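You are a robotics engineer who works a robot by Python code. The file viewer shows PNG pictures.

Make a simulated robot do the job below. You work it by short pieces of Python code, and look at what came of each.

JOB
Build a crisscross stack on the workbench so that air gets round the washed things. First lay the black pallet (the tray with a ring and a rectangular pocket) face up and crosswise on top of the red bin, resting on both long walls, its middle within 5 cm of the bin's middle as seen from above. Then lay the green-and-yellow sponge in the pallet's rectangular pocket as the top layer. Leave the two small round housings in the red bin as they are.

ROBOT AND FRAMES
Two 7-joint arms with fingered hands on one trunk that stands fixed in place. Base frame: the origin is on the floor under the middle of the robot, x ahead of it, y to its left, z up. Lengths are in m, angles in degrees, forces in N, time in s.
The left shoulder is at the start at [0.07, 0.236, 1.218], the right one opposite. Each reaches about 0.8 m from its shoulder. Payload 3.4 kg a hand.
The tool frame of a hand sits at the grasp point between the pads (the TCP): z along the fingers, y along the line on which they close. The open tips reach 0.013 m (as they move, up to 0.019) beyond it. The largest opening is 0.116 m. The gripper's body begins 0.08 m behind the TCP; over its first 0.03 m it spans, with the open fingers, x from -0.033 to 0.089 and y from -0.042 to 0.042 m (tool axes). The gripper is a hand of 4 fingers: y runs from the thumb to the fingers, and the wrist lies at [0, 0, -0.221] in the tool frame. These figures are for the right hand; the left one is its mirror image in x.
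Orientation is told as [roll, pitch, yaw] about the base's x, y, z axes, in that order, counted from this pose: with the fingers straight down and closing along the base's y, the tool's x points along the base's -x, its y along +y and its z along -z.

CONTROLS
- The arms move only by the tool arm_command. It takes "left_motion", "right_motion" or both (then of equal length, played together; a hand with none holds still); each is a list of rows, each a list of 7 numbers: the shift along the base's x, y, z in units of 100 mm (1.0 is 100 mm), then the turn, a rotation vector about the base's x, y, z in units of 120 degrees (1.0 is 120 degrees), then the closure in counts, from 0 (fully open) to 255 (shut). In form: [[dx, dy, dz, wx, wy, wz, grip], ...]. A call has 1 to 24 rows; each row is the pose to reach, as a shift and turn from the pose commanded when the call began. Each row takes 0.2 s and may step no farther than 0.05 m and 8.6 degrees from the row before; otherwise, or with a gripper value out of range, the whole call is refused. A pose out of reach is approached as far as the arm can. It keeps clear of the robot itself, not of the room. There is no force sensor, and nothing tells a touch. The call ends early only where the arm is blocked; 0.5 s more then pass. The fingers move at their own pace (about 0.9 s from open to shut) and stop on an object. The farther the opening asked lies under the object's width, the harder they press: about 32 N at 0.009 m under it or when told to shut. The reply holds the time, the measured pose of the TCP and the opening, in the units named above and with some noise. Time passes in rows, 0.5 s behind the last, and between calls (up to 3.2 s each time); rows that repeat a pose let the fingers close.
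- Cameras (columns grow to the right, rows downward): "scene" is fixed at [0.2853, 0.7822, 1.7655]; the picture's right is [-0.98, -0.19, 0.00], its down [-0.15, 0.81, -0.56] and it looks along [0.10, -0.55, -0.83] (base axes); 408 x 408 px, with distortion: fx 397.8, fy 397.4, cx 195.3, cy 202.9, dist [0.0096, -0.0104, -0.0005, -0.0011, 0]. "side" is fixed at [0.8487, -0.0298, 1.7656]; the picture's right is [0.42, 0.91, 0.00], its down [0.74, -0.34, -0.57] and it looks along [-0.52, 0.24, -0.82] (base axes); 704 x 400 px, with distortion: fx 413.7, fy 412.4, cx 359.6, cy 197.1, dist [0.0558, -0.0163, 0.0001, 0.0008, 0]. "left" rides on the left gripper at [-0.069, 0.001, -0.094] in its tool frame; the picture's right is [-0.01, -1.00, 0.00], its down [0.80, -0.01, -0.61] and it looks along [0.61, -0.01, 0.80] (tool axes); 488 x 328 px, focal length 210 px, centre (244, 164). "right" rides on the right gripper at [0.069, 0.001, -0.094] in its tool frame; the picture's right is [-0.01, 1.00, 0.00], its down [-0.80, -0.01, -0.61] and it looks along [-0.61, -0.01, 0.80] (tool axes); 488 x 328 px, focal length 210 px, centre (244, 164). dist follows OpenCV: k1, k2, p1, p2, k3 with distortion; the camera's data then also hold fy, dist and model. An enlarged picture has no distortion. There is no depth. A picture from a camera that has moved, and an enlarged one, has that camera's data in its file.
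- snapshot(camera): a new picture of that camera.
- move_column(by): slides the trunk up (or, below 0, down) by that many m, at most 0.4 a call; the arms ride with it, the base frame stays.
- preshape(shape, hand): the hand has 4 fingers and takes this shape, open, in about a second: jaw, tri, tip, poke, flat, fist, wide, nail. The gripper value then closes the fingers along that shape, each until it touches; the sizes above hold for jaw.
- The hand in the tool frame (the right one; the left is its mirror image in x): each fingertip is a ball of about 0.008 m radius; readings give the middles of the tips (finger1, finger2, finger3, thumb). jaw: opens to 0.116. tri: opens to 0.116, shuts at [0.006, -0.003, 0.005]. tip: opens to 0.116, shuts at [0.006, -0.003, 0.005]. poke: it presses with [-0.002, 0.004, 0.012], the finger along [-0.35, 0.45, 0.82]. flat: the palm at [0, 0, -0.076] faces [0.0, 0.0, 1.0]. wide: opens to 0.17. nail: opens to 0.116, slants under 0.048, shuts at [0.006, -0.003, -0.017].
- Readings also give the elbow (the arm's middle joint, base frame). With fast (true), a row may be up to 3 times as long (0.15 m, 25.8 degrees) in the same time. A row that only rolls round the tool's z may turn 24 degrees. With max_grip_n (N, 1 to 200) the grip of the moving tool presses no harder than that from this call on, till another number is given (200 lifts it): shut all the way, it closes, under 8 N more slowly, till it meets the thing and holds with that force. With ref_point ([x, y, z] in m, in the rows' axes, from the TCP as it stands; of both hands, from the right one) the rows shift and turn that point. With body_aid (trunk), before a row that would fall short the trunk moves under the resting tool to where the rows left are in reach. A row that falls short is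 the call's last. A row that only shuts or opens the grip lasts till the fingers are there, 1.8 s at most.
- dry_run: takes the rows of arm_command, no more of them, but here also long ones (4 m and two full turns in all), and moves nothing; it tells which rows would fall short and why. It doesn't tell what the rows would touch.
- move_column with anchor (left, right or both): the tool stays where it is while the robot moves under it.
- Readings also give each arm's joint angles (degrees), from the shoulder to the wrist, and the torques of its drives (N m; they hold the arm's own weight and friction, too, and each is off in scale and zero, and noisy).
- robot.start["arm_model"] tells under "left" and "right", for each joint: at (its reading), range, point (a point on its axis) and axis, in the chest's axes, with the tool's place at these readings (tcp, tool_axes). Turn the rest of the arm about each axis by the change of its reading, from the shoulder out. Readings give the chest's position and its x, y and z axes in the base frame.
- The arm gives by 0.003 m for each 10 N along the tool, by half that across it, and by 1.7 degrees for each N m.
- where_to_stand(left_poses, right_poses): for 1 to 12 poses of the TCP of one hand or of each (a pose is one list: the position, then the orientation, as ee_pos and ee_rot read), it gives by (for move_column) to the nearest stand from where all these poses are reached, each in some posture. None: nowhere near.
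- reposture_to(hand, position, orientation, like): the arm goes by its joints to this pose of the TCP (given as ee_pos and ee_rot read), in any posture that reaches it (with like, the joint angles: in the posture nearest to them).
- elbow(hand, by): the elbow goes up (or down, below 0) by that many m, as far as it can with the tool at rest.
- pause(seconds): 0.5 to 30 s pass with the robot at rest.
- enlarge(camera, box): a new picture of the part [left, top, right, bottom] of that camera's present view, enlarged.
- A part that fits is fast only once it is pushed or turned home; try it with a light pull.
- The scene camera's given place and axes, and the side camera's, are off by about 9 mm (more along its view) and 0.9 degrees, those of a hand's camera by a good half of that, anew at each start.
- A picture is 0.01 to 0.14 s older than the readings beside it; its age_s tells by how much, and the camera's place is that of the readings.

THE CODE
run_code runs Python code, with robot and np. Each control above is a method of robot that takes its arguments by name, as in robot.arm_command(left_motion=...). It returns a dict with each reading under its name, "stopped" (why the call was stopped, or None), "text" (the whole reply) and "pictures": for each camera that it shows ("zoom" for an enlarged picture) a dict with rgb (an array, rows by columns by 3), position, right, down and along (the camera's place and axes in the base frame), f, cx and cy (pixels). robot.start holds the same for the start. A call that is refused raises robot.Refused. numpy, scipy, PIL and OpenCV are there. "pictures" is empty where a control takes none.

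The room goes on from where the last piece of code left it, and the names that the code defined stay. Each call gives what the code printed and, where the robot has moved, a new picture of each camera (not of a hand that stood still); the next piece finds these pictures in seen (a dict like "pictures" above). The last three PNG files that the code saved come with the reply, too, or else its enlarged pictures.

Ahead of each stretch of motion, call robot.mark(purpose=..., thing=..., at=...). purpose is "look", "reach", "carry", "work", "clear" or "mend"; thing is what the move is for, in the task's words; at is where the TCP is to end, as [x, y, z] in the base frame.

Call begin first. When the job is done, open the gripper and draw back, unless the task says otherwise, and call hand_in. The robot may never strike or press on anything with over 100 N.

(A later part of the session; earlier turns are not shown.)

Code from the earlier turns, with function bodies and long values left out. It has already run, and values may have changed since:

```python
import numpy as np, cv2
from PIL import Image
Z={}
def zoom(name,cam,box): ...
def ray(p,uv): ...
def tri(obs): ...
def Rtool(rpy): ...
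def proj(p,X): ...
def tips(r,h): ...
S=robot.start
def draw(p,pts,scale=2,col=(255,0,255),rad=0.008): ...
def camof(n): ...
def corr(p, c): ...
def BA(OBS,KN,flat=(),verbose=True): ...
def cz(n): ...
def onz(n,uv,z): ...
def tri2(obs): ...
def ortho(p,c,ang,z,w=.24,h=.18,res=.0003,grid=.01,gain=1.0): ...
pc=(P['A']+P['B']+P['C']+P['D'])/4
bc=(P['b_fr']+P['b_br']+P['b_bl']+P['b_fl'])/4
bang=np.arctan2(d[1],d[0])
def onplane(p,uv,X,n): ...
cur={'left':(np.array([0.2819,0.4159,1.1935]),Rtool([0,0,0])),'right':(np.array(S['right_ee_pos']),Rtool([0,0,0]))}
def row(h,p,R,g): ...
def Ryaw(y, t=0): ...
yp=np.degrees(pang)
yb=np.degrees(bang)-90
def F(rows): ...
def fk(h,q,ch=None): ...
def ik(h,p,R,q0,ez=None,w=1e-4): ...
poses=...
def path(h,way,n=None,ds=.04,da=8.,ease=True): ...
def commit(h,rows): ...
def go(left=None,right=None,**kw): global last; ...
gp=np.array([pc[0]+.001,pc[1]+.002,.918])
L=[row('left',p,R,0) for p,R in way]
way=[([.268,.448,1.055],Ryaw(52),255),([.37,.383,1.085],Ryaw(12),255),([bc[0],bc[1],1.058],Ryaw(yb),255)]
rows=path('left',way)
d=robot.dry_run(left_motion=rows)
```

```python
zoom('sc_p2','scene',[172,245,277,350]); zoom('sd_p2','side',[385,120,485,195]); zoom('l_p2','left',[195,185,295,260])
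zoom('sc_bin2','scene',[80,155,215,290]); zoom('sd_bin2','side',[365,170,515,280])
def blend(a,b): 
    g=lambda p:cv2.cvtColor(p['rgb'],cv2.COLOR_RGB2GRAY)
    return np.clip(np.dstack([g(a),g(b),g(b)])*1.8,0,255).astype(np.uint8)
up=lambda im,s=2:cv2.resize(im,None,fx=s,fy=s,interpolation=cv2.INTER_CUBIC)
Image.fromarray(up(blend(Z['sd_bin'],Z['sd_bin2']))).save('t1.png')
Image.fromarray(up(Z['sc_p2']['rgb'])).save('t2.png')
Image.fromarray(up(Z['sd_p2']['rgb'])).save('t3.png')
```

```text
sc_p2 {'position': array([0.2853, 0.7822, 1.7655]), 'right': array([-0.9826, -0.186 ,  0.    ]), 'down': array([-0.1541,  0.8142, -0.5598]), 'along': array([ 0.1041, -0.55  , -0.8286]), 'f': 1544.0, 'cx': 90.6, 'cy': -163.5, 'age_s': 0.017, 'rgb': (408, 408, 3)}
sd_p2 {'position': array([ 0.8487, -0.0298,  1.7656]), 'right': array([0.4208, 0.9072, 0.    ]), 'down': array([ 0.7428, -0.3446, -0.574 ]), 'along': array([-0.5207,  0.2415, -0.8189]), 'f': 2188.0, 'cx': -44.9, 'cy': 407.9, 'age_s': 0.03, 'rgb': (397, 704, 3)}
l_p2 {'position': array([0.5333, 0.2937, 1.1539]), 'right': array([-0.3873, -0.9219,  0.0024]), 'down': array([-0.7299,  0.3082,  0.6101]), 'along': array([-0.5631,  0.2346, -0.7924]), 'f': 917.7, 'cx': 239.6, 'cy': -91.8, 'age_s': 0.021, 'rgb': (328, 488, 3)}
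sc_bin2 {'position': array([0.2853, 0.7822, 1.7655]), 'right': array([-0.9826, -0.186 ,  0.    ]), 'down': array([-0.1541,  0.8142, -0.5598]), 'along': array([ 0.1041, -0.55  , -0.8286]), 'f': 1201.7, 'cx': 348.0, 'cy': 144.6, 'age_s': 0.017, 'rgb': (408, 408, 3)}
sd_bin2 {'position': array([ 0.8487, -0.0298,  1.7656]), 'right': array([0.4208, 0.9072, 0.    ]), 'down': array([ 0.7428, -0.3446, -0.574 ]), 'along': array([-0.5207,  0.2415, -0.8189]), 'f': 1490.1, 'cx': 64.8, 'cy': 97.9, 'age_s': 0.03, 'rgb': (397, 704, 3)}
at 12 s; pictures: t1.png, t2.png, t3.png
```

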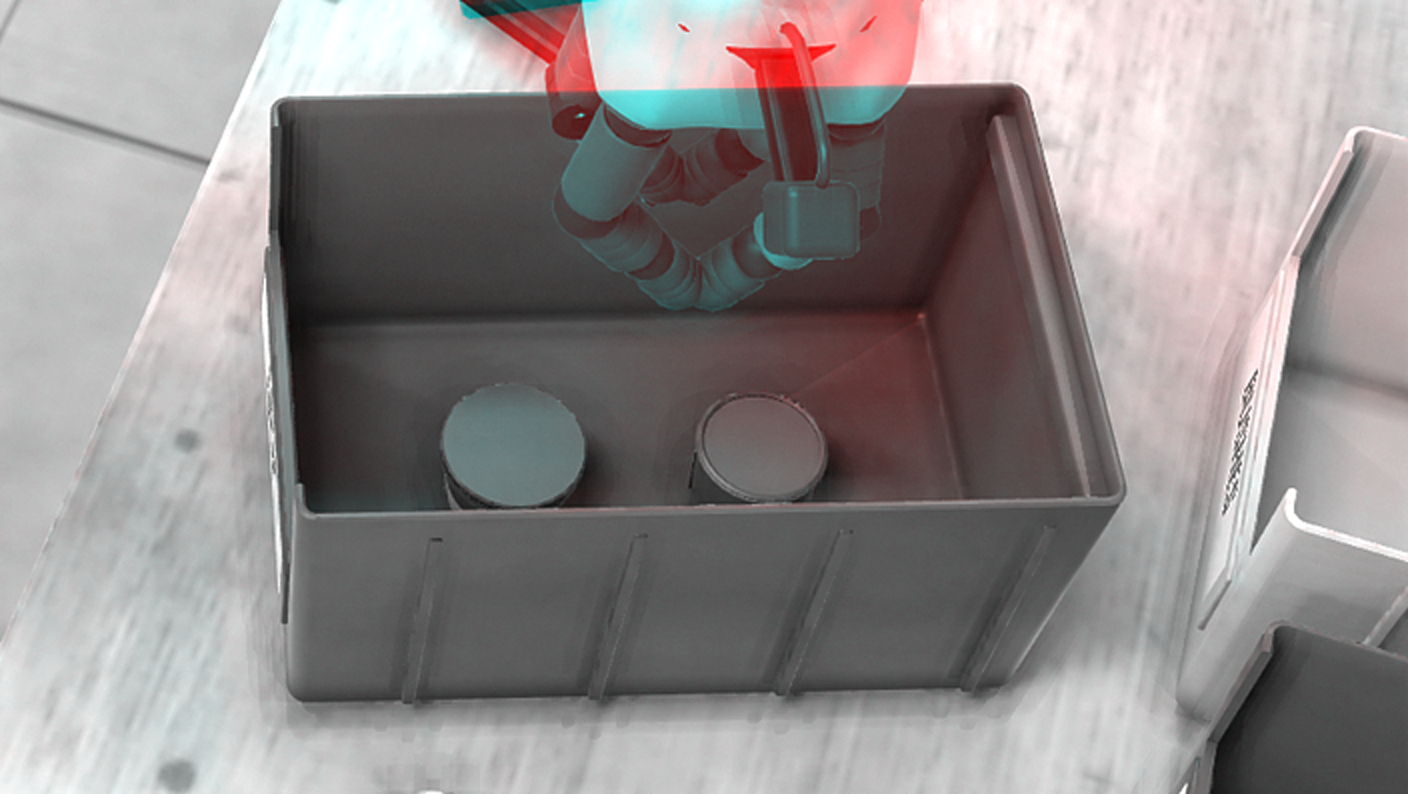

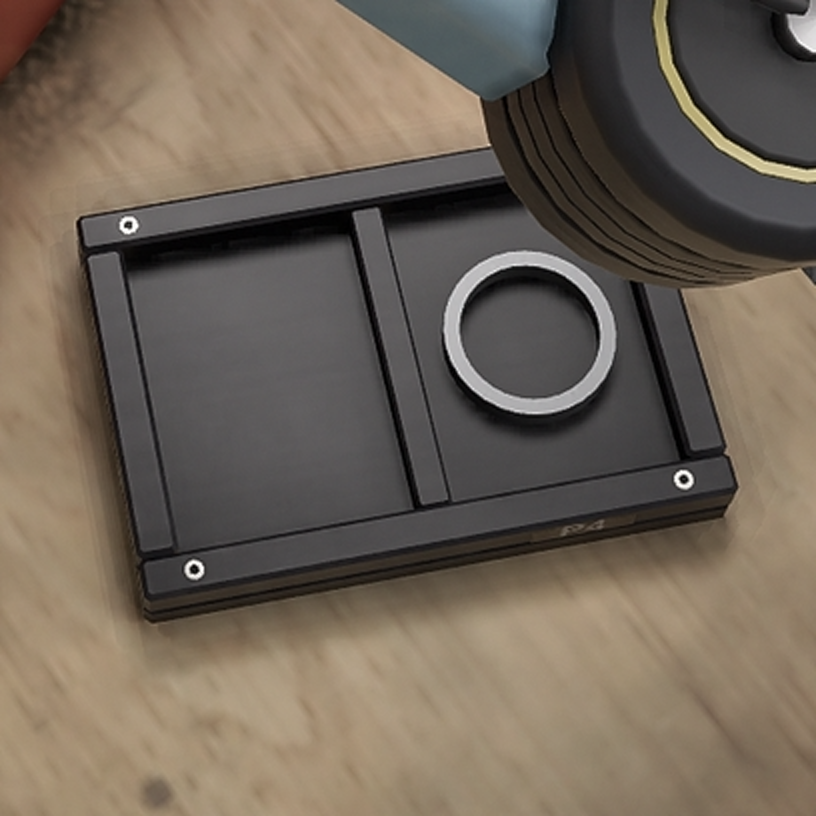

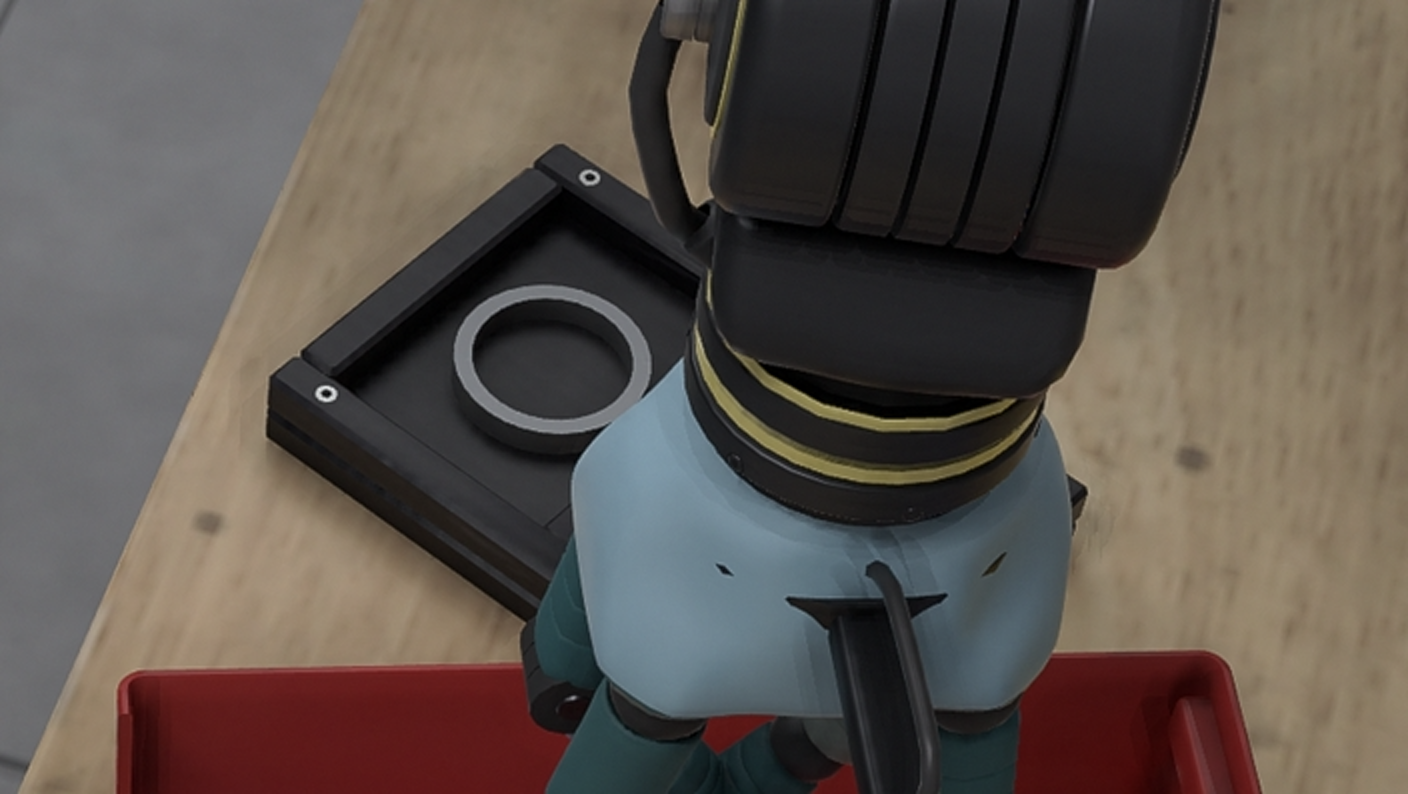

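```python
h2=lambda uv:(np.array(uv)+.5)/2-.5
A2=onz('sd_p2',h2((326,393)),.9255);B2=onz('sd_p2',h2((589,177)),.9255)
B2b=onz('sc_p2',h2((684,479)),.9255);C2=onz('sc_p2',h2((194,569)),.9255);D2=onz('sc_p2',h2((128,225)),.9255)
print(A2,B2,B2b,C2,D2)
pc2=(A2+(B2+B2b)/2+C2+D2)/4; d=C2+D2-A2-B2b; yp2=np.degrees(np.arctan2(d[1],d[0])); print(pc2,yp2)
nb=np.array([np.cos(np.radians(yb)),np.sin(np.radians(yb)),0]); ub=np.array([np.cos(bang),np.sin(bang),0])
print('dist of screws from the bin middle plane',[round(float((x-bc)@nb),3) for x in (A2,B2,C2,D2)])
# torque for 1 N downward at the TCP
def tz(q):
    J=np.array([(fk('left',q+np.eye(7)[i]*.1)[0]-fk('left',q)[0])/np.radians(.1) for i in range(7)]); return J[:,2]
for q,t in (([42.5,133.0,-64.5,134.1,-75.3,60.5,-10.0],[1.37,4.79,5.64,-0.67]),([36.3,124.8,-71.1,131.4,-86.0,51.0,-4.1],[0.84,4.66,3.93,-0.02]),([38.9,129.6,-67.6,133.2,-80.0,55.2,-7.6],[2.75,5.52,6.22,-0.73])):
    print(tz(np.array(q))[:4],t)
zoom('l_fing','left',[90,90,400,300]); zoom('sd_fing','side',[405,160,485,225]); zoom('sc_fing','scene',[112,160,176,224])
```

```text
[0.234  0.3654 0.9255] [0.1972 0.4621 0.9255] [0.1976 0.4622 0.9255] [0.328  0.5118 0.9255] [0.365  0.4151 0.9255]
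[0.2811 0.4386 0.9255] 20.79606397003502
dist of screws from the bin middle plane [-0.236, -0.308, -0.208, -0.136]
[ 0.166   0.1664  0.2253 -0.0826] [1.37, 4.79, 5.64, -0.67]
[ 0.1668  0.1831  0.2137 -0.0358] [0.84, 4.66, 3.93, -0.02]
[ 0.1665  0.1763  0.2189 -0.0608] [2.75, 5.52, 6.22, -0.73]
l_fing {'position': array([0.5333, 0.2937, 1.1539]), 'right': array([-0.3873, -0.9219,  0.0024]), 'down': array([-0.7299,  0.3082,  0.6101]), 'along': array([-0.5631,  0.2346, -0.7924]), 'f': 327.8, 'cx': 242.4, 'cy': 115.6, 'age_s': 0.021, 'rgb': (328, 488, 3)}
sd_fing {'position': array([ 0.8487, -0.0298,  1.7656]), 'right': array([0.4208, 0.9072, 0.    ]), 'down': array([ 0.7428, -0.3446, -0.574 ]), 'along': array([-0.5207,  0.2415, -0.8189]), 'f': 2520.2, 'cx': -166.1, 'cy': 226.5, 'age_s': 0.03, 'rgb': (397, 704, 3)}
sc_fing {'position': array([0.2853, 0.7822, 1.7655]), 'right': array([-0.9826, -0.186 ,  0.    ]), 'down': array([-0.1541,  0.8142, -0.5598]), 'along': array([ 0.1041, -0.55  , -0.8286]), 'f': 2532.3, 'cx': 530.2, 'cy': 273.3, 'age_s': 0.017, 'rgb': (408, 408, 3)}
at 12 s; pictures: l_fing.png, sd_fing.png, sc_fing.png
```

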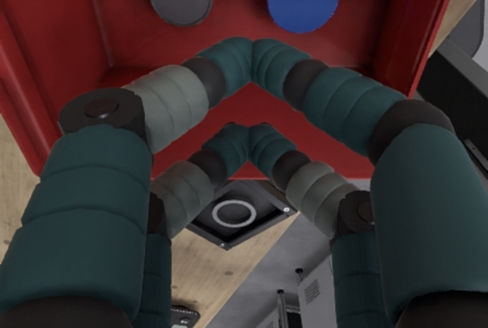

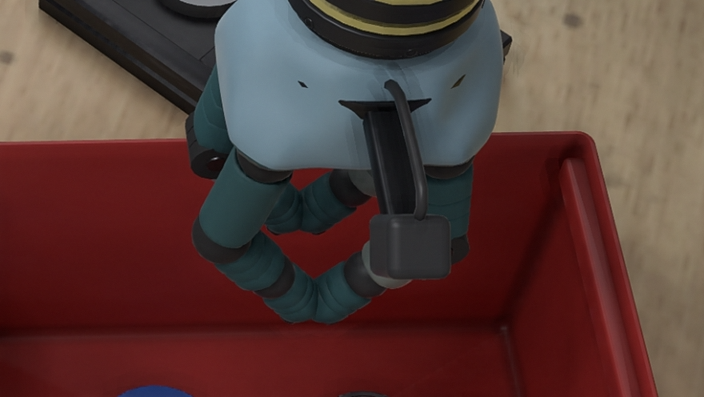

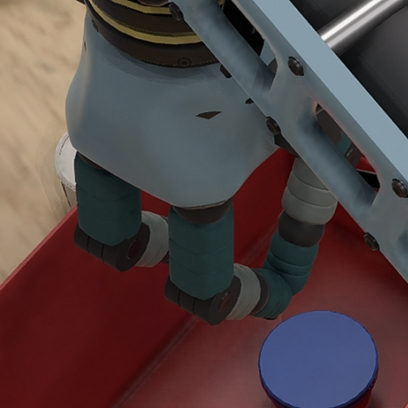

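```python
a=S['pictures']['left']['rgb'];b=Z['l_g']['rgb'];c=Z['l_lift']['rgb']
gam=lambda im:(255*(im/255.)**(1/1.8)).astype(np.uint8)
Image.fromarray(np.vstack([np.hstack([up(gam(x[100:260,40:190]),3) for x in (a,b,c)]),np.hstack([up(gam(x[100:260,315:465]),3) for x in (a,b,c)])])).save('t1.png')
for nm,(y0,y1,x0,x1) in {'ring':(170,240,200,292),'screwL':(0,20,85,115),'screwR':(0,20,388,415),'divider':(145,175,175,320)}.items():
    g=lambda x:cv2.cvtColor(x,cv2.COLOR_RGB2GRAY)[y0:y1,x0:x1].astype(np.float32)
    try: print(nm,cv2.findTransformECC(g(b),g(c),np.eye(2,3,dtype=np.float32),cv2.MOTION_TRANSLATION)[1][:,2])
    except Exception as e: print(nm,'-')
Image.fromarray(np.hstack([up(gam(Z['sd_g']['rgb'][220:340,270:420]),4),up(gam(Z['sd_lift']['rgb'][205:325,280:430]),4)])).save('t2.png')
Image.fromarray(up(gam(Z['sc_g']['rgb'][80:300,50:330]),4)).save('t3.png')
```

```text
ring [-0. -0.]
screwL [-0.  0.]
screwR [ 0. -0.]
divider [0. 0.]
at 12 s; pictures: t1.png, t2.png, t3.png
```

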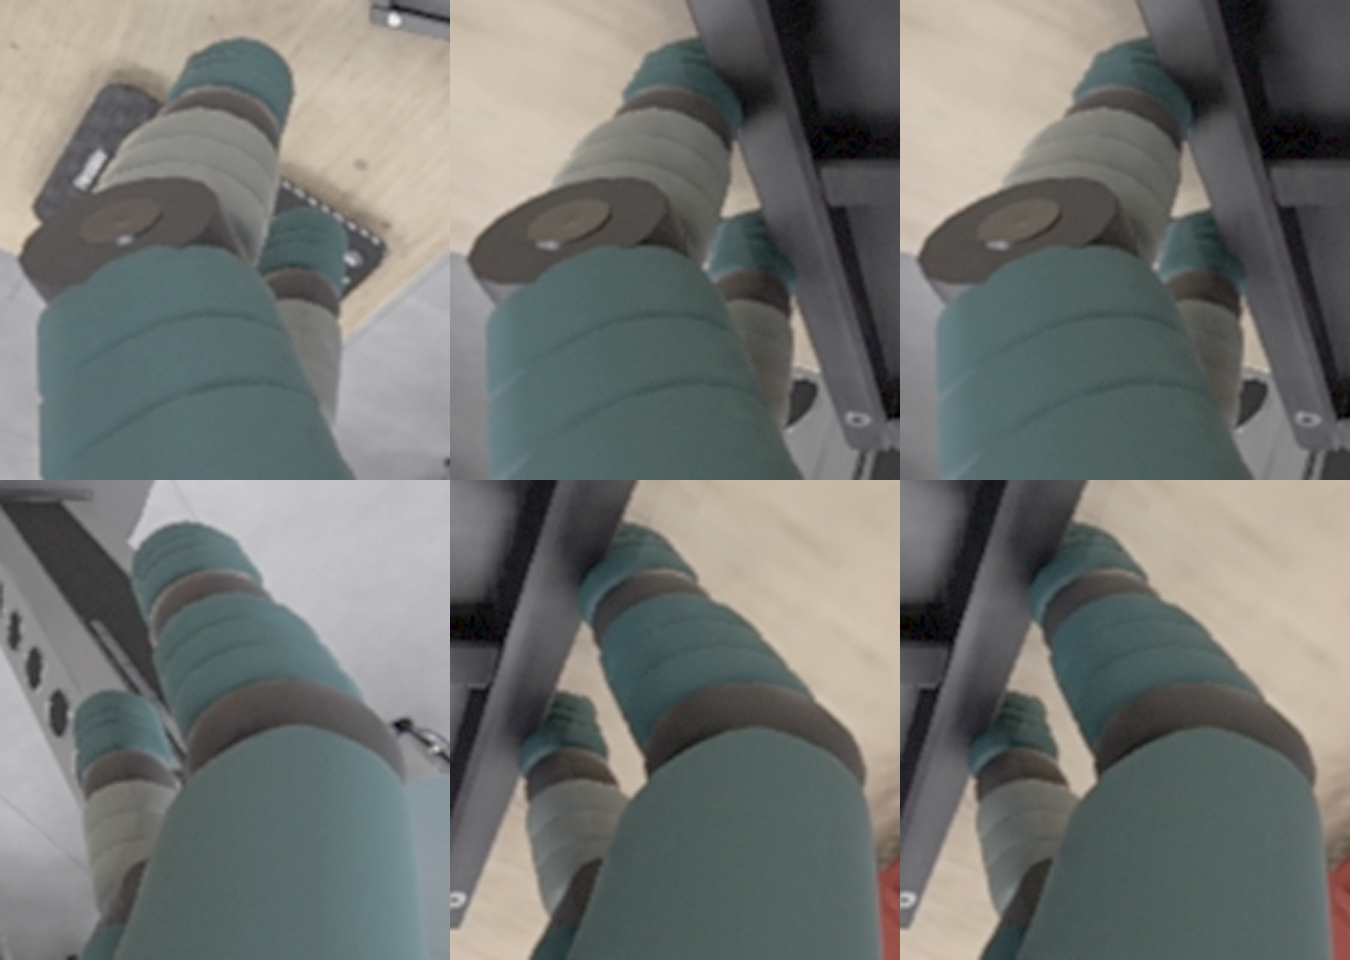

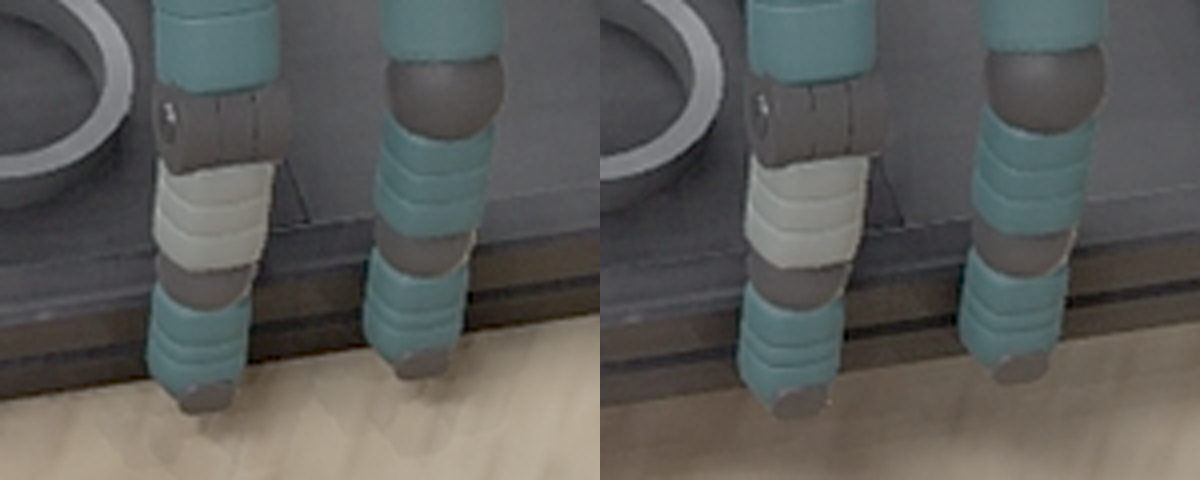

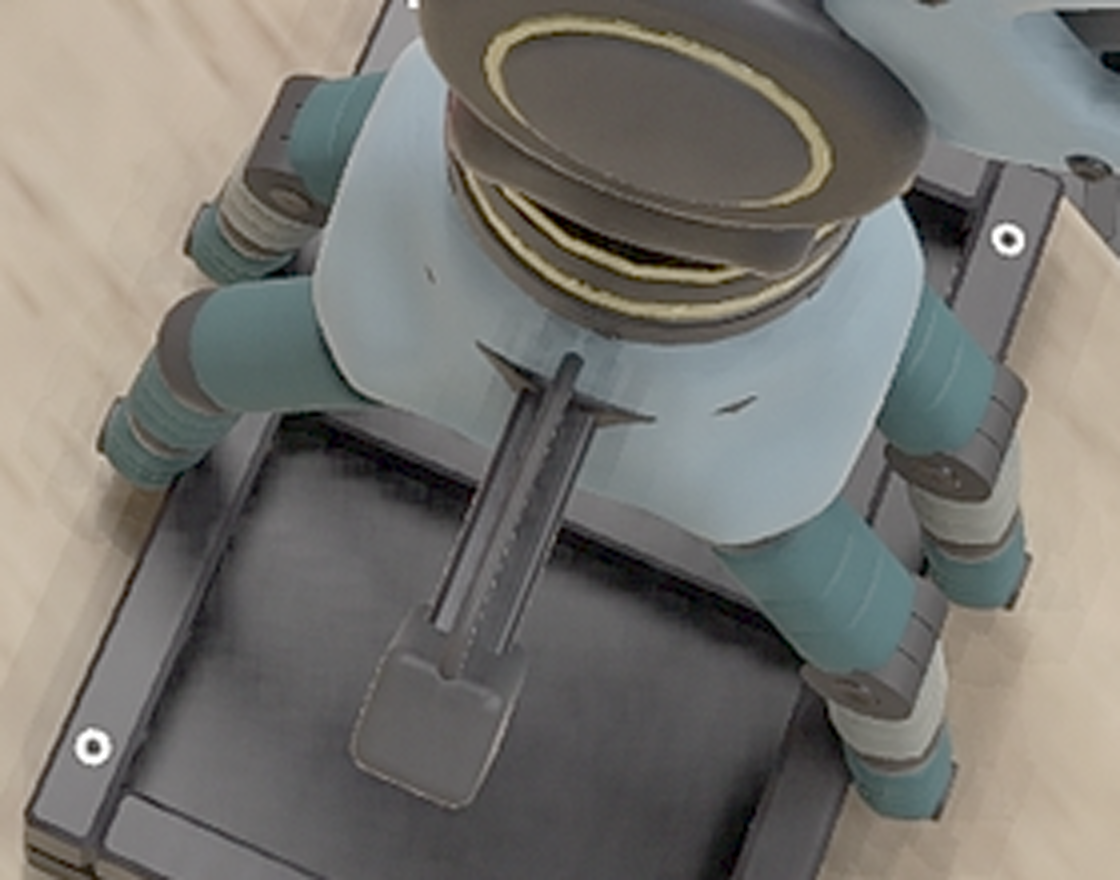

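```python
df=np.abs(b.astype(int)-c.astype(int)); print(df[170:240,200:292].mean(),df[170:240,200:292].max(),df[250:320,50:120].mean())
Image.fromarray(up(np.clip(df*8,0,255).astype(np.uint8),2)).save('t1.png')
def cen(im,box):
    y0,y1,x0,x1=box; g=cv2.cvtColor(im,cv2.COLOR_RGB2GRAY)[y0:y1,x0:x1].astype(float); w=np.clip(g-80,0,None)
    yy,xx=np.mgrid[y0:y1,x0:x1]; return (w*xx).sum()/w.sum(),(w*yy).sum()/w.sum()
print(cen(b,(172,238,203,290)),cen(c,(172,238,203,290)))
# least-motion joint path along the carry that was run
q=np.array([38.9,129.6,-67.6,133.2,-80.0,55.2,-7.6]); p0=np.array([0.2397,0.4663,0.953])
for r_ in rows:
    p=p0+np.array(r_[:3])/10; q2,e=ik('left',p,Ryaw(yp+r_[5]*120),q,w=2e-3); print(p,q2.round(0),(np.abs(q2-q).max()/.2).round(0),fk('left',q2)[2][3][2].round(3)); q=q2
```

```text
0.0 0 0.0
(np.float64(251.99522116025784), np.float64(198.40292287174927)) (np.float64(251.99522116025784), np.float64(198.40292287174927))
[0.2433 0.4639 0.9785] [ 41. 131. -64. 132. -76.  60. -14.] 31.0 1.346
[0.2525 0.458  1.0212] [ 44. 132. -57. 132. -70.  68. -22.] 43.0 1.347
[0.2641 0.4506 1.0503] [ 46. 131. -51. 131. -67.  74. -29.] 33.0 1.343
[0.2785 0.4413 1.0624] [ 45. 127. -46. 129. -67.  78. -34.] 25.0 1.336
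[0.2977 0.429  1.0716] [ 43. 122. -41. 128. -68.  82. -38.] 29.0 1.326
[0.3201 0.4147 1.0786] [ 40. 115. -33. 125. -70.  86. -41.] 36.0 1.31
[0.3439 0.3995 1.0832] [ 35. 105. -25. 122. -74.  93. -43.] 50.0 1.28
[0.3674 0.3847 1.085 ] [ 40.  89. -22. 119. -82. 106. -46.] 81.0 1.22
[0.3902 0.3704 1.0838] [ 47.  77. -26. 115. -89. 113. -52.] 57.0 1.186
[0.4137 0.3558 1.0795] [ 56.  71. -35. 112. -92. 114. -59.] 47.0 1.178
[0.4378 0.341  1.0723] [ 61.  66. -41. 107. -95. 114. -67.] 39.0 1.173
[0.4603 0.3272 1.0633] [ 63.  60. -44. 103. -99. 114. -75.] 39.0 1.166
[0.4717 0.3202 1.058 ] [  64.   58.  -45.  100. -101.  114.  -79.] 20.0 1.163
at 12 s; pictures: t1.png
```

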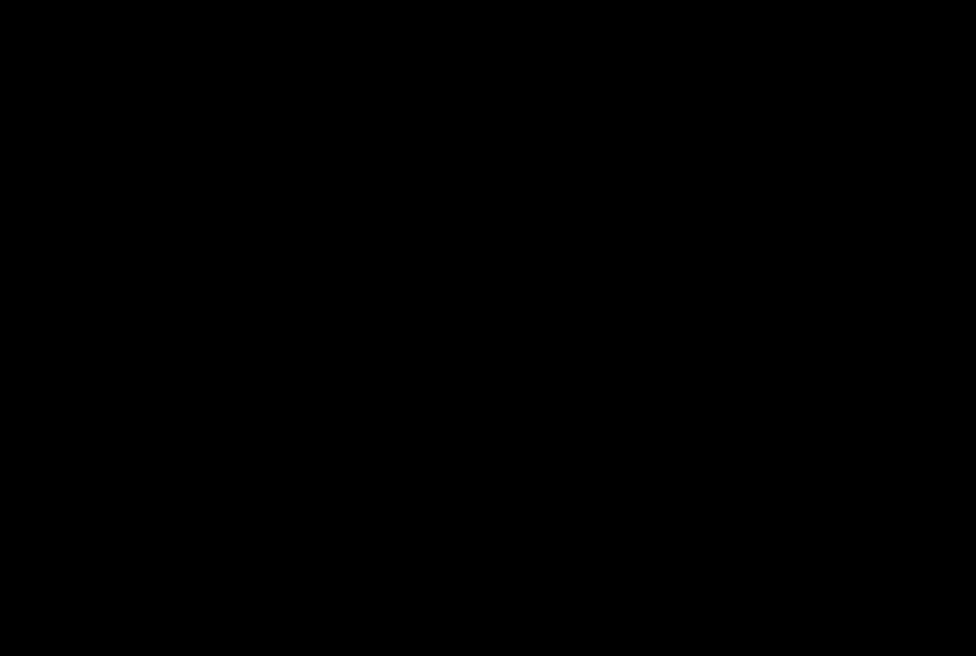

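```python
print([r_[6] for r_ in rows])
robot.mark(purpose='mend',thing='black pallet',at=[float(pc2[0]),float(pc2[1]),.916])
way=[([.40,.365,1.075],Ryaw(-8),110),([.305,.424,1.055],Ryaw(14),35),([pc2[0]+.001,pc2[1]+.001,.975],Ryaw(yp2),35)]
rows=path('left',way,ds=.035); print(len(rows))
for r_ in rows: 
    p=cur['left'][0]+np.array(r_[:3])/10; print(p,round(yb+r_[5]*120,1),r_[6],'to wall',round(-(p-bc)@nb-.075,3))
d=robot.dry_run(left_motion=rows); print(d['text'])
if 'every row is in reach' in d['text']:
    go(left=rows,max_grip_n=200)
    print(last['pictures'].keys())
    Z['l_pre3']=robot.snapshot(camera='left')['pictures']['left']
    Image.fromarray(ortho(cz('l_pre3'),pc2,np.radians(yp2),.925,.21,.15,gain=1.6)).save('t1.png')
```

```text
[255, 255, 255, 255, 255, 255, 255, 255, 255, 255, 255, 255, 255]
9
[0.4554 0.3304 1.0644] -19.9 214 to wall -0.056
[0.4255 0.3491 1.0726] -13.6 149 to wall -0.021
[0.3954 0.3678 1.0749] -7.0 105 to wall 0.014
[0.3613 0.3889 1.0719] 0.6 71 to wall 0.054
[0.328  0.4094 1.065 ] 8.3 45 to wall 0.092
[0.3051 0.4239 1.0551] 14.0 35 to wall 0.119
[0.2917 0.4328 1.0318] 17.7 35 to wall 0.135
[0.2836 0.4384 0.9956] 20.1 35 to wall 0.144
[0.2821 0.4396 0.975 ] 20.8 35 to wall 0.146
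every row is in reach
left fingertips at the last pose, as now bent (base frame): [[0.297, 0.449, 0.973], [0.261, 0.436, 0.972], [0.264, 0.428, 0.972], [0.3, 0.44, 0.974]]
clock: 14.0
left_ee_pos: [0.2804, 0.438, 0.9757]
left_ee_rot: [0.0, -0.1, 20.6]
left_opening: 0.146
left_shape: wide
left_fingertips: [[-0.0194, 0.0821, -0.005], [0.0191, 0.0811, -0.0049], [0.019, -0.0812, -0.0056], [-0.0187, -0.0809, -0.0041]]
left_joint angles: [61.4, 116.9, -71.9, 132.0, -85.9, 75.7, -52.6]
left_joint torques: [1.9, 3.38, 5.96, 0.01, -0.03, -0.06, 0.02]
left_elbow: [-0.0115, 0.4904, 1.2705]
right_ee_pos: [0.475, 0.0136, 1.2588]
right_ee_rot: [-0.1, 0.2, -0.1]
right_opening: 0.1161
right_shape: jaw
right_fingertips: [[0.0192, 0.0657, 0.0052], [-0.0186, 0.0665, 0.0052], [-0.0188, -0.066, 0.0052], [0.0185, -0.0662, 0.0049]]
right_joint angles: [116.6, 0.1, -76.9, 53.1, 105.1, -115.6, -30.4]
right_joint torques: [11.36, 1.72, 4.83, -0.54, -0.01, -0.09, -0.03]
right_elbow: [0.3134, -0.2092, 1.3441]
left joints allow a turn about the tool's z of: [120.0, -220.0]
trunk travel left (down, up): [-0.725, 0.215]
chest position: [0.0019, 0.0019, 1.215]
chest axes: [[1.0, 0.0001, -0.0019], [-0.0001, 1.0, -0.0017], [0.0019, 0.0017, 1.0]]
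stopped None aim [0.2821 0.4396 0.975 ] [ 0.      0.     20.7961]
dict_keys([])
at 14 s; pictures: scene, left, side, t1.png
```

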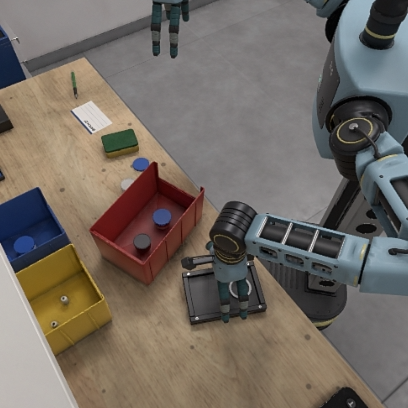

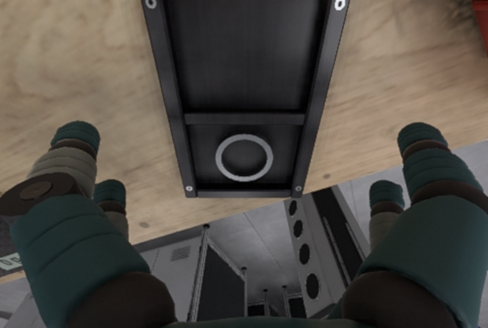

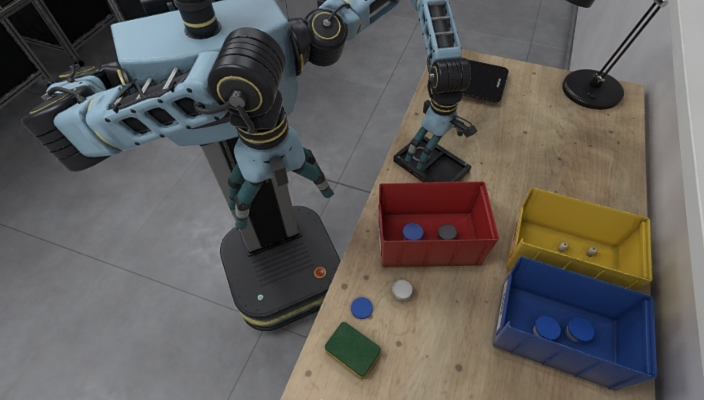

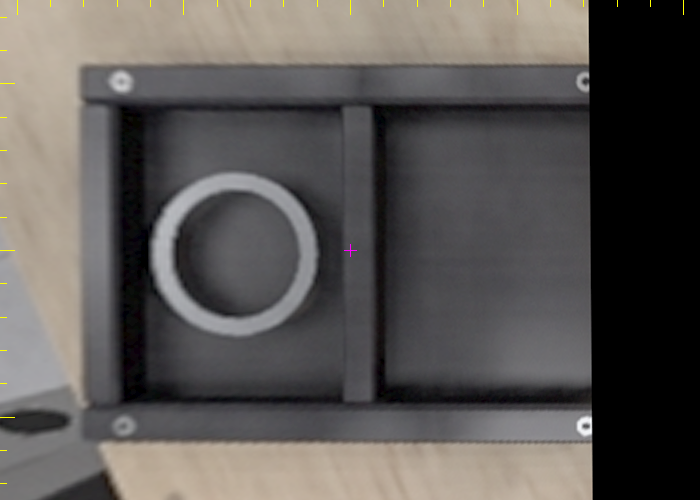

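```python
gp=np.array([pc2[0]+.002,pc2[1]+.0012,.914])
rows=[row('left',[gp[0],gp[1],z],Ryaw(yp2),g) for z,g in ((.955,40),(.932,45),(.918,50),(.914,55),(.914,255))]
rows=[F([r_])[0][:6]+[r_[6]] for r_ in rows]
go(left=rows)
r_g=last
Z['l_g2']=robot.snapshot(camera='left')['pictures']['left']
zoom('sd_g2','side',[385,100,495,190]); zoom('sc_g2','scene',[172,240,277,345])
```

```text
clock: 16.4
left_ee_pos: [0.2815, 0.4367, 0.9172]
left_ee_rot: [0.2, -0.2, 20.7]
left_opening: 0.1133
left_shape: wide
left_fingertips: [[-0.0198, 0.0664, 0.0047], [0.0189, 0.0663, 0.004], [0.0185, -0.0649, 0.0056], [-0.0192, -0.0635, 0.0057]]
left_joint angles: [55.9, 112.3, -78.8, 129.4, -93.9, 66.1, -50.0]
left_joint torques: [2.18, 3.04, 4.97, 0.28, 0.03, 0.04, 0.0]
left_elbow: [0.0091, 0.4996, 1.2652]
right_ee_pos: [0.4748, 0.0131, 1.2589]
right_ee_rot: [-0.1, 0.2, -0.1]
right_opening: 0.1161
right_shape: jaw
right_fingertips: [[0.0192, 0.0657, 0.0052], [-0.0186, 0.0665, 0.0052], [-0.0188, -0.066, 0.0052], [0.0185, -0.0662, 0.0049]]
right_joint angles: [116.6, 0.1, -76.9, 53.0, 105.0, -115.6, -30.4]
right_joint torques: [11.08, 0.93, 4.74, -0.9, -0.07, -0.05, -0.06]
right_elbow: [0.3104, -0.2077, 1.346]
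left joints allow a turn about the tool's z of: [120.0, -220.0]
trunk travel left (down, up): [-0.725, 0.215]
chest position: [0.0015, 0.0017, 1.2151]
chest axes: [[1.0, 0.0, -0.0017], [0.0, 1.0, -0.0011], [0.0017, 0.0011, 1.0]]
stopped None aim [0.2831 0.4398 0.914 ] [ 0.      0.     20.7961]
sd_g2 {'position': array([ 0.8487, -0.0298,  1.7656]), 'right': array([0.4208, 0.9072, 0.    ]), 'down': array([ 0.7428, -0.3446, -0.574 ]), 'along': array([-0.5207,  0.2415, -0.8189]), 'f': 1824.3, 'cx': -0.6, 'cy': 428.1, 'age_s': 0.037, 'rgb': (397, 704, 3)}
sc_g2 {'position': array([0.2853, 0.7822, 1.7655]), 'right': array([-0.9826, -0.186 ,  0.    ]), 'down': array([-0.1541,  0.8142, -0.5598]), 'along': array([ 0.1041, -0.55  , -0.8286]), 'f': 1545.3, 'cx': 90.5, 'cy': -144.5, 'age_s': 0.024, 'rgb': (408, 408, 3)}
at 16 s; pictures: scene, left, side, sd_g2.png, sc_g2.png
```

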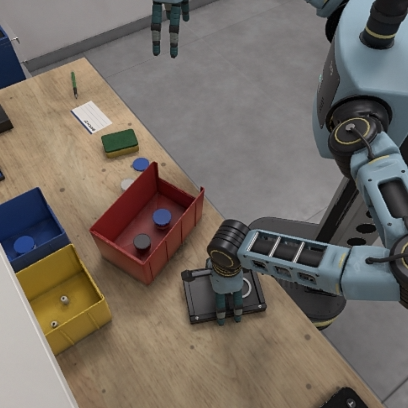

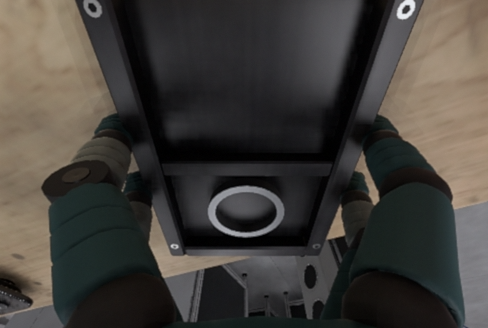

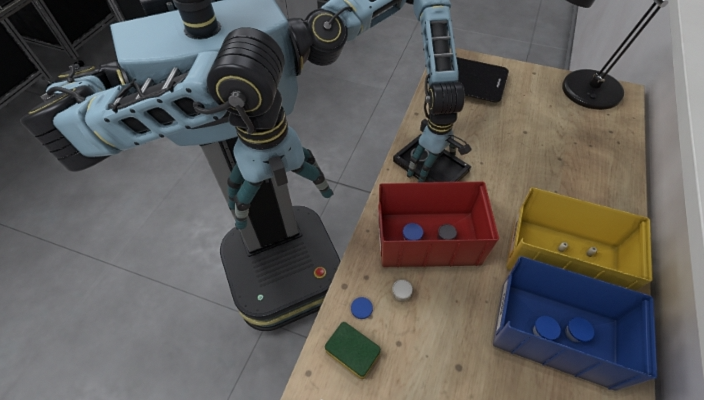

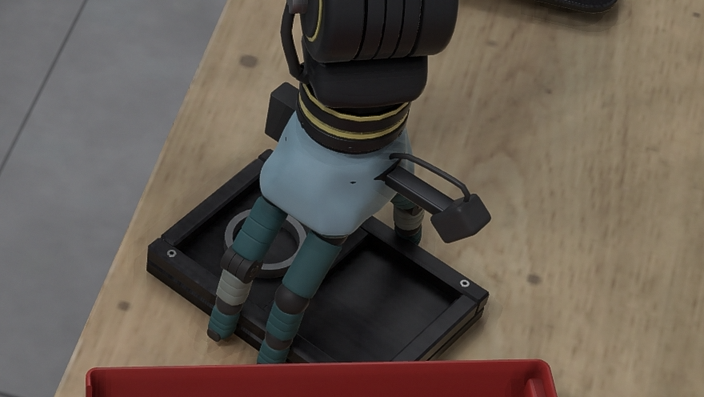

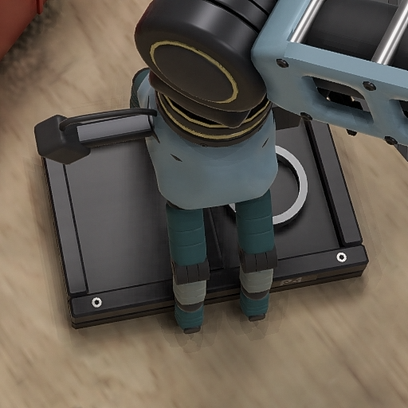

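```python
def mk(h,L): return [F([row(h,p,R,g)])[0][:6]+[int(g)] for p,R,g in L]
def slip(a,b):
    for nm,(y0,y1,x0,x1) in {'ring':(178,245,200,292),'screwL':(0,22,84,106),'screwR':(0,22,394,416),'far':(236,254,170,322)}.items():
        g=lambda x:cv2.cvtColor(x['rgb'],cv2.COLOR_RGB2GRAY)[y0:y1,x0:x1].astype(np.float32)
        try: print(nm,cv2.findTransformECC(g(a),g(b),np.eye(2,3,dtype=np.float32),cv2.MOTION_TRANSLATION)[1][:,2],end='; ')
        except Exception as e: print(nm,'-',end='; ')
    print()
robot.mark(purpose='carry',thing='black pallet',at=[float(bc[0]),float(bc[1]),1.04])
rows=mk('left',[(gp+[0,0,dz],Ryaw(yp2-da),255) for dz,da in ((.005,0),(.013,0),(.023,1),(.033,3),(.040,5))])
go(left=rows)
Z['l_lift2']=robot.snapshot(camera='left')['pictures']['left']
slip(Z['l_g2'],Z['l_lift2'])
Image.fromarray(up(blend(Z['l_g2'],Z['l_lift2']))).save('t1.png')
```

```text
clock: 17.9
left_ee_pos: [0.2824, 0.4375, 0.9552]
left_ee_rot: [-0.1, 0.0, 16.0]
left_opening: 0.1132
left_shape: wide
left_fingertips: [[-0.0198, 0.0664, 0.0047], [0.0189, 0.0663, 0.004], [0.0185, -0.0649, 0.0056], [-0.0192, -0.0635, 0.0057]]
left_joint angles: [61.8, 114.9, -76.8, 131.2, -89.7, 72.9, -56.4]
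left_joint torques: [4.36, 3.06, 7.49, 0.05, 0.05, 0.06, -0.07]
left_elbow: [-0.0058, 0.4971, 1.2677]
right_ee_pos: [0.4751, 0.0138, 1.2588]
right_ee_rot: [-0.2, 0.2, -0.1]
right_opening: 0.1161
right_shape: jaw
right_fingertips: [[0.0192, 0.0657, 0.0052], [-0.0186, 0.0665, 0.0052], [-0.0188, -0.066, 0.0052], [0.0185, -0.0662, 0.0049]]
right_joint angles: [116.2, 0.5, -76.9, 54.0, 105.0, -115.3, -30.0]
right_joint torques: [11.4, 1.39, 4.88, -0.85, -0.04, -0.04, -0.04]
right_elbow: [0.3132, -0.2087, 1.3483]
left joints allow a turn about the tool's z of: [110.0, -230.0]
trunk travel left (down, up): [-0.725, 0.215]
chest position: [0.0024, 0.002, 1.218]
chest axes: [[1.0, 0.0, -0.0021], [0.0, 1.0, -0.002], [0.0021, 0.002, 1.0]]
stopped None aim [0.2831 0.4398 0.954 ] [ 0.      0.     15.7961]
ring [-0.0542 -0.5829]; screwL [ 0.019  -0.1051]; screwR [-0.4297 -0.0835]; far [ 0.2399 -0.7293];
at 18 s; pictures: scene, left, side, t1.png
```

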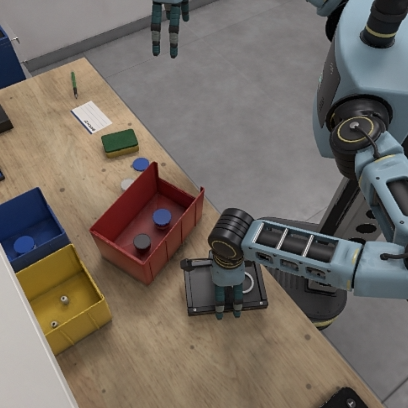

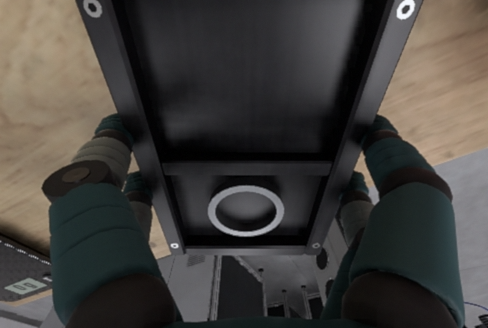

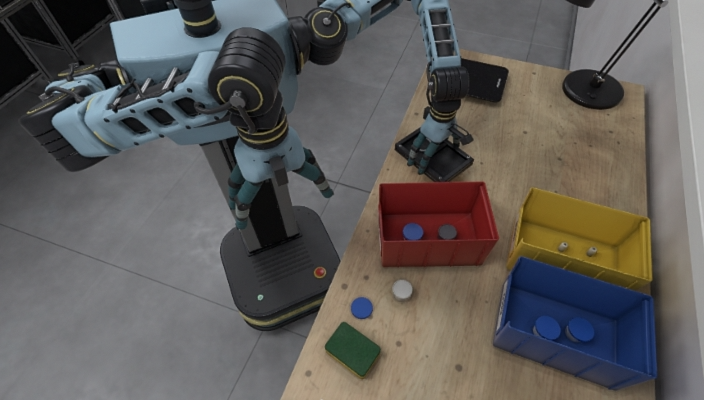

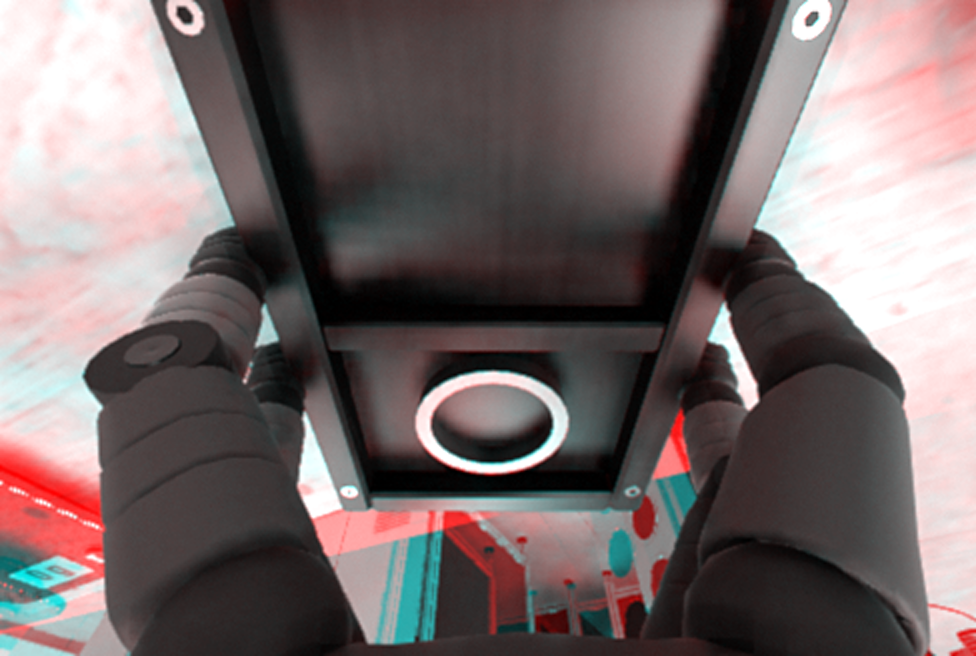

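```python
rows=path('left',[([.289,.436,1.015],Ryaw(-5),255),([.303,.427,1.062],Ryaw(yb+2),255)],ds=.012,da=4); print(len(rows))
for r_ in rows: 
    p=cur['left'][0]+np.array(r_[:3])/10; print(p,round(yp2-5+r_[5]*120,1),r_[6],'to wall',round(-(p-bc)@nb-.075,3))
d=robot.dry_run(left_motion=rows); print(d['text'])
if 'every row is in reach' in d['text']:
    go(left=rows)
    Z['l_lift3']=robot.snapshot(camera='left')['pictures']['left']
    slip(Z['l_g2'],Z['l_lift3'])
```

```text
10
[0.2832 0.4398 0.9608] 13.5 255 to wall 0.145
[0.2839 0.4394 0.9733] 9.3 255 to wall 0.145
[0.285  0.4386 0.9857] 5.1 255 to wall 0.143
[0.2865 0.4376 0.9979] 0.9 255 to wall 0.141
[0.2883 0.4365 1.0101] -3.3 255 to wall 0.139
[0.2903 0.4352 1.0222] -7.5 255 to wall 0.137
[0.2933 0.4333 1.0341] -11.6 255 to wall 0.134
[0.297  0.4308 1.046 ] -15.7 255 to wall 0.129
[0.3009 0.4283 1.0567] -19.5 255 to wall 0.125
[0.303 0.427 1.062] -21.3 255 to wall 0.122
every row is in reach
left fingertips at the last pose, as now bent (base frame): [[0.343, 0.48, 1.059], [0.308, 0.494, 1.059], [0.26, 0.373, 1.059], [0.296, 0.359, 1.059]]
clock: 20.4
left_ee_pos: [0.3024, 0.427, 1.0633]
left_ee_rot: [0.0, 0.2, -21.3]
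left_opening: 0.1132
left_shape: wide
left_fingertips: [[-0.0198, 0.0664, 0.0047], [0.0189, 0.0663, 0.004], [0.0185, -0.0649, 0.0056], [-0.0192, -0.0635, 0.0057]]
left_joint angles: [69.7, 110.6, -59.6, 128.3, -77.6, 94.6, -91.3]
left_joint torques: [5.04, 2.21, 7.59, -0.74, 0.03, 0.06, -0.07]
left_elbow: [0.006, 0.502, 1.2554]
right_ee_pos: [0.4752, 0.0139, 1.2588]
right_ee_rot: [-0.2, 0.2, -0.1]
right_opening: 0.1161
right_shape: jaw
right_fingertips: [[0.0192, 0.0657, 0.0052], [-0.0186, 0.0665, 0.0052], [-0.0188, -0.066, 0.0052], [0.0185, -0.0662, 0.0049]]
right_joint angles: [116.2, 0.5, -76.9, 54.0, 105.1, -115.3, -30.0]
right_joint torques: [11.38, 1.48, 4.9, -0.64, -0.03, -0.07, -0.04]
right_elbow: [0.3132, -0.2087, 1.3483]
left joints allow a turn about the tool's z of: [80.0, -260.0]
trunk travel left (down, up): [-0.725, 0.215]
chest position: [0.0027, 0.0021, 1.2176]
chest axes: [[1.0, 0.0, -0.0023], [0.0, 1.0, -0.002], [0.0023, 0.002, 1.0]]
stopped None aim [0.303 0.427 1.062] [  0.       0.     -21.3347]
ring [ 0.0279 -0.9722]; screwL [ 0.4736 -0.0906]; screwR [-0.5346 -0.2862]; far [-0.3589 -1.9295];
at 20 s; pictures: scene, left, side
```

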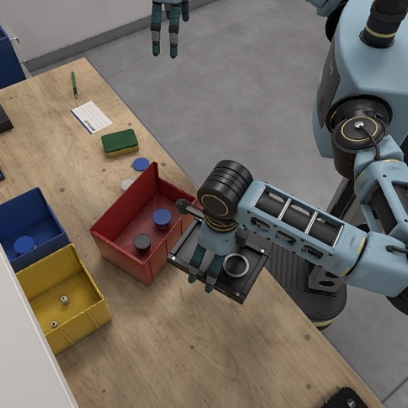

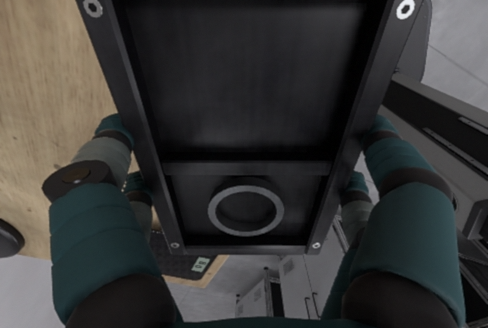

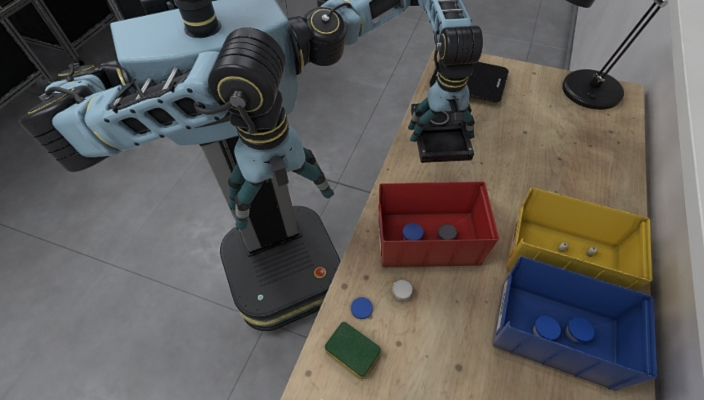

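```python
rows=path('left',[([.40,.366,1.064],Ryaw(yb),255),([bc[0]+.001,bc[1]+.001,1.052],Ryaw(yb),255)],ds=.016,da=4); print(len(rows))
d=robot.dry_run(left_motion=rows); print(d['text'])
if 'every row is in reach' in d['text']:
    go(left=rows)
    Z['l_ov']=robot.snapshot(camera='left')['pictures']['left']
    slip(Z['l_g2'],Z['l_ov'])
    zoom('sd_ov','side',[365,155,515,280]); zoom('sc_ov','scene',[80,150,215,285])
```

```text
13
every row is in reach
left fingertips at the last pose, as now bent (base frame): [[0.514, 0.373, 1.049], [0.48, 0.388, 1.049], [0.428, 0.268, 1.049], [0.463, 0.253, 1.049]]
clock: 23.6
left_ee_pos: [0.4722, 0.3204, 1.055]
left_ee_rot: [-0.1, 0.3, -23.1]
left_opening: 0.1127
left_shape: wide
left_fingertips: [[-0.0198, 0.0664, 0.0047], [0.0189, 0.0663, 0.004], [0.0185, -0.0649, 0.0056], [-0.0193, -0.0632, 0.0042]]
left_joint angles: [71.4, 61.6, -56.5, 101.2, -95.7, 108.4, -77.0]
left_joint torques: [16.67, 1.68, 8.39, 1.15, -0.02, -0.06, -0.02]
left_elbow: [0.2142, 0.4661, 1.1848]
right_ee_pos: [0.4752, 0.014, 1.2589]
right_ee_rot: [-0.2, 0.2, -0.1]
right_opening: 0.1161
right_shape: jaw
right_fingertips: [[0.0192, 0.0657, 0.0052], [-0.0186, 0.0665, 0.0052], [-0.0188, -0.066, 0.0052], [0.0185, -0.0662, 0.0049]]
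right_joint angles: [116.3, 0.5, -76.8, 54.3, 105.1, -115.3, -29.7]
right_joint torques: [11.05, 1.12, 4.8, -1.03, -0.04, -0.06, -0.06]
right_elbow: [0.3104, -0.2102, 1.3441]
left joints allow a turn about the tool's z of: [90.0, -250.0]
trunk travel left (down, up): [-0.725, 0.215]
chest position: [0.0042, 0.0015, 1.2173]
chest axes: [[1.0, 0.0, -0.0032], [0.0, 1.0, -0.0017], [0.0032, 0.0017, 1.0]]
stopped None aim [0.4727 0.3212 1.052 ] [  0.       0.     -23.3347]
ring [ 0.1661 -1.0429]; screwL [ 0.7202 -0.062 ]; screwR [-1.1052 -0.3419]; far [-0.0062 -2.1697]; 
sd_ov {'position': array([ 0.8487, -0.0298,  1.7656]), 'right': array([0.4208, 0.9072, 0.    ]), 'down': array([ 0.7428, -0.3446, -0.574 ]), 'along': array([-0.5207,  0.2415, -0.8189]), 'f': 1311.9, 'cx': 98.9, 'cy': 133.7, 'age_s': 0.03, 'rgb': (397, 704, 3)}
sc_ov {'position': array([0.2853, 0.7822, 1.7655]), 'right': array([-0.9826, -0.186 ,  0.    ]), 'down': array([-0.1541,  0.8142, -0.5598]), 'along': array([ 0.1041, -0.55  , -0.8286]), 'f': 1200.9, 'cx': 347.9, 'cy': 159.7, 'age_s': 0.017, 'rgb': (408, 408, 3)}
at 24 s; pictures: scene, left, side, sd_ov.png, sc_ov.png
```

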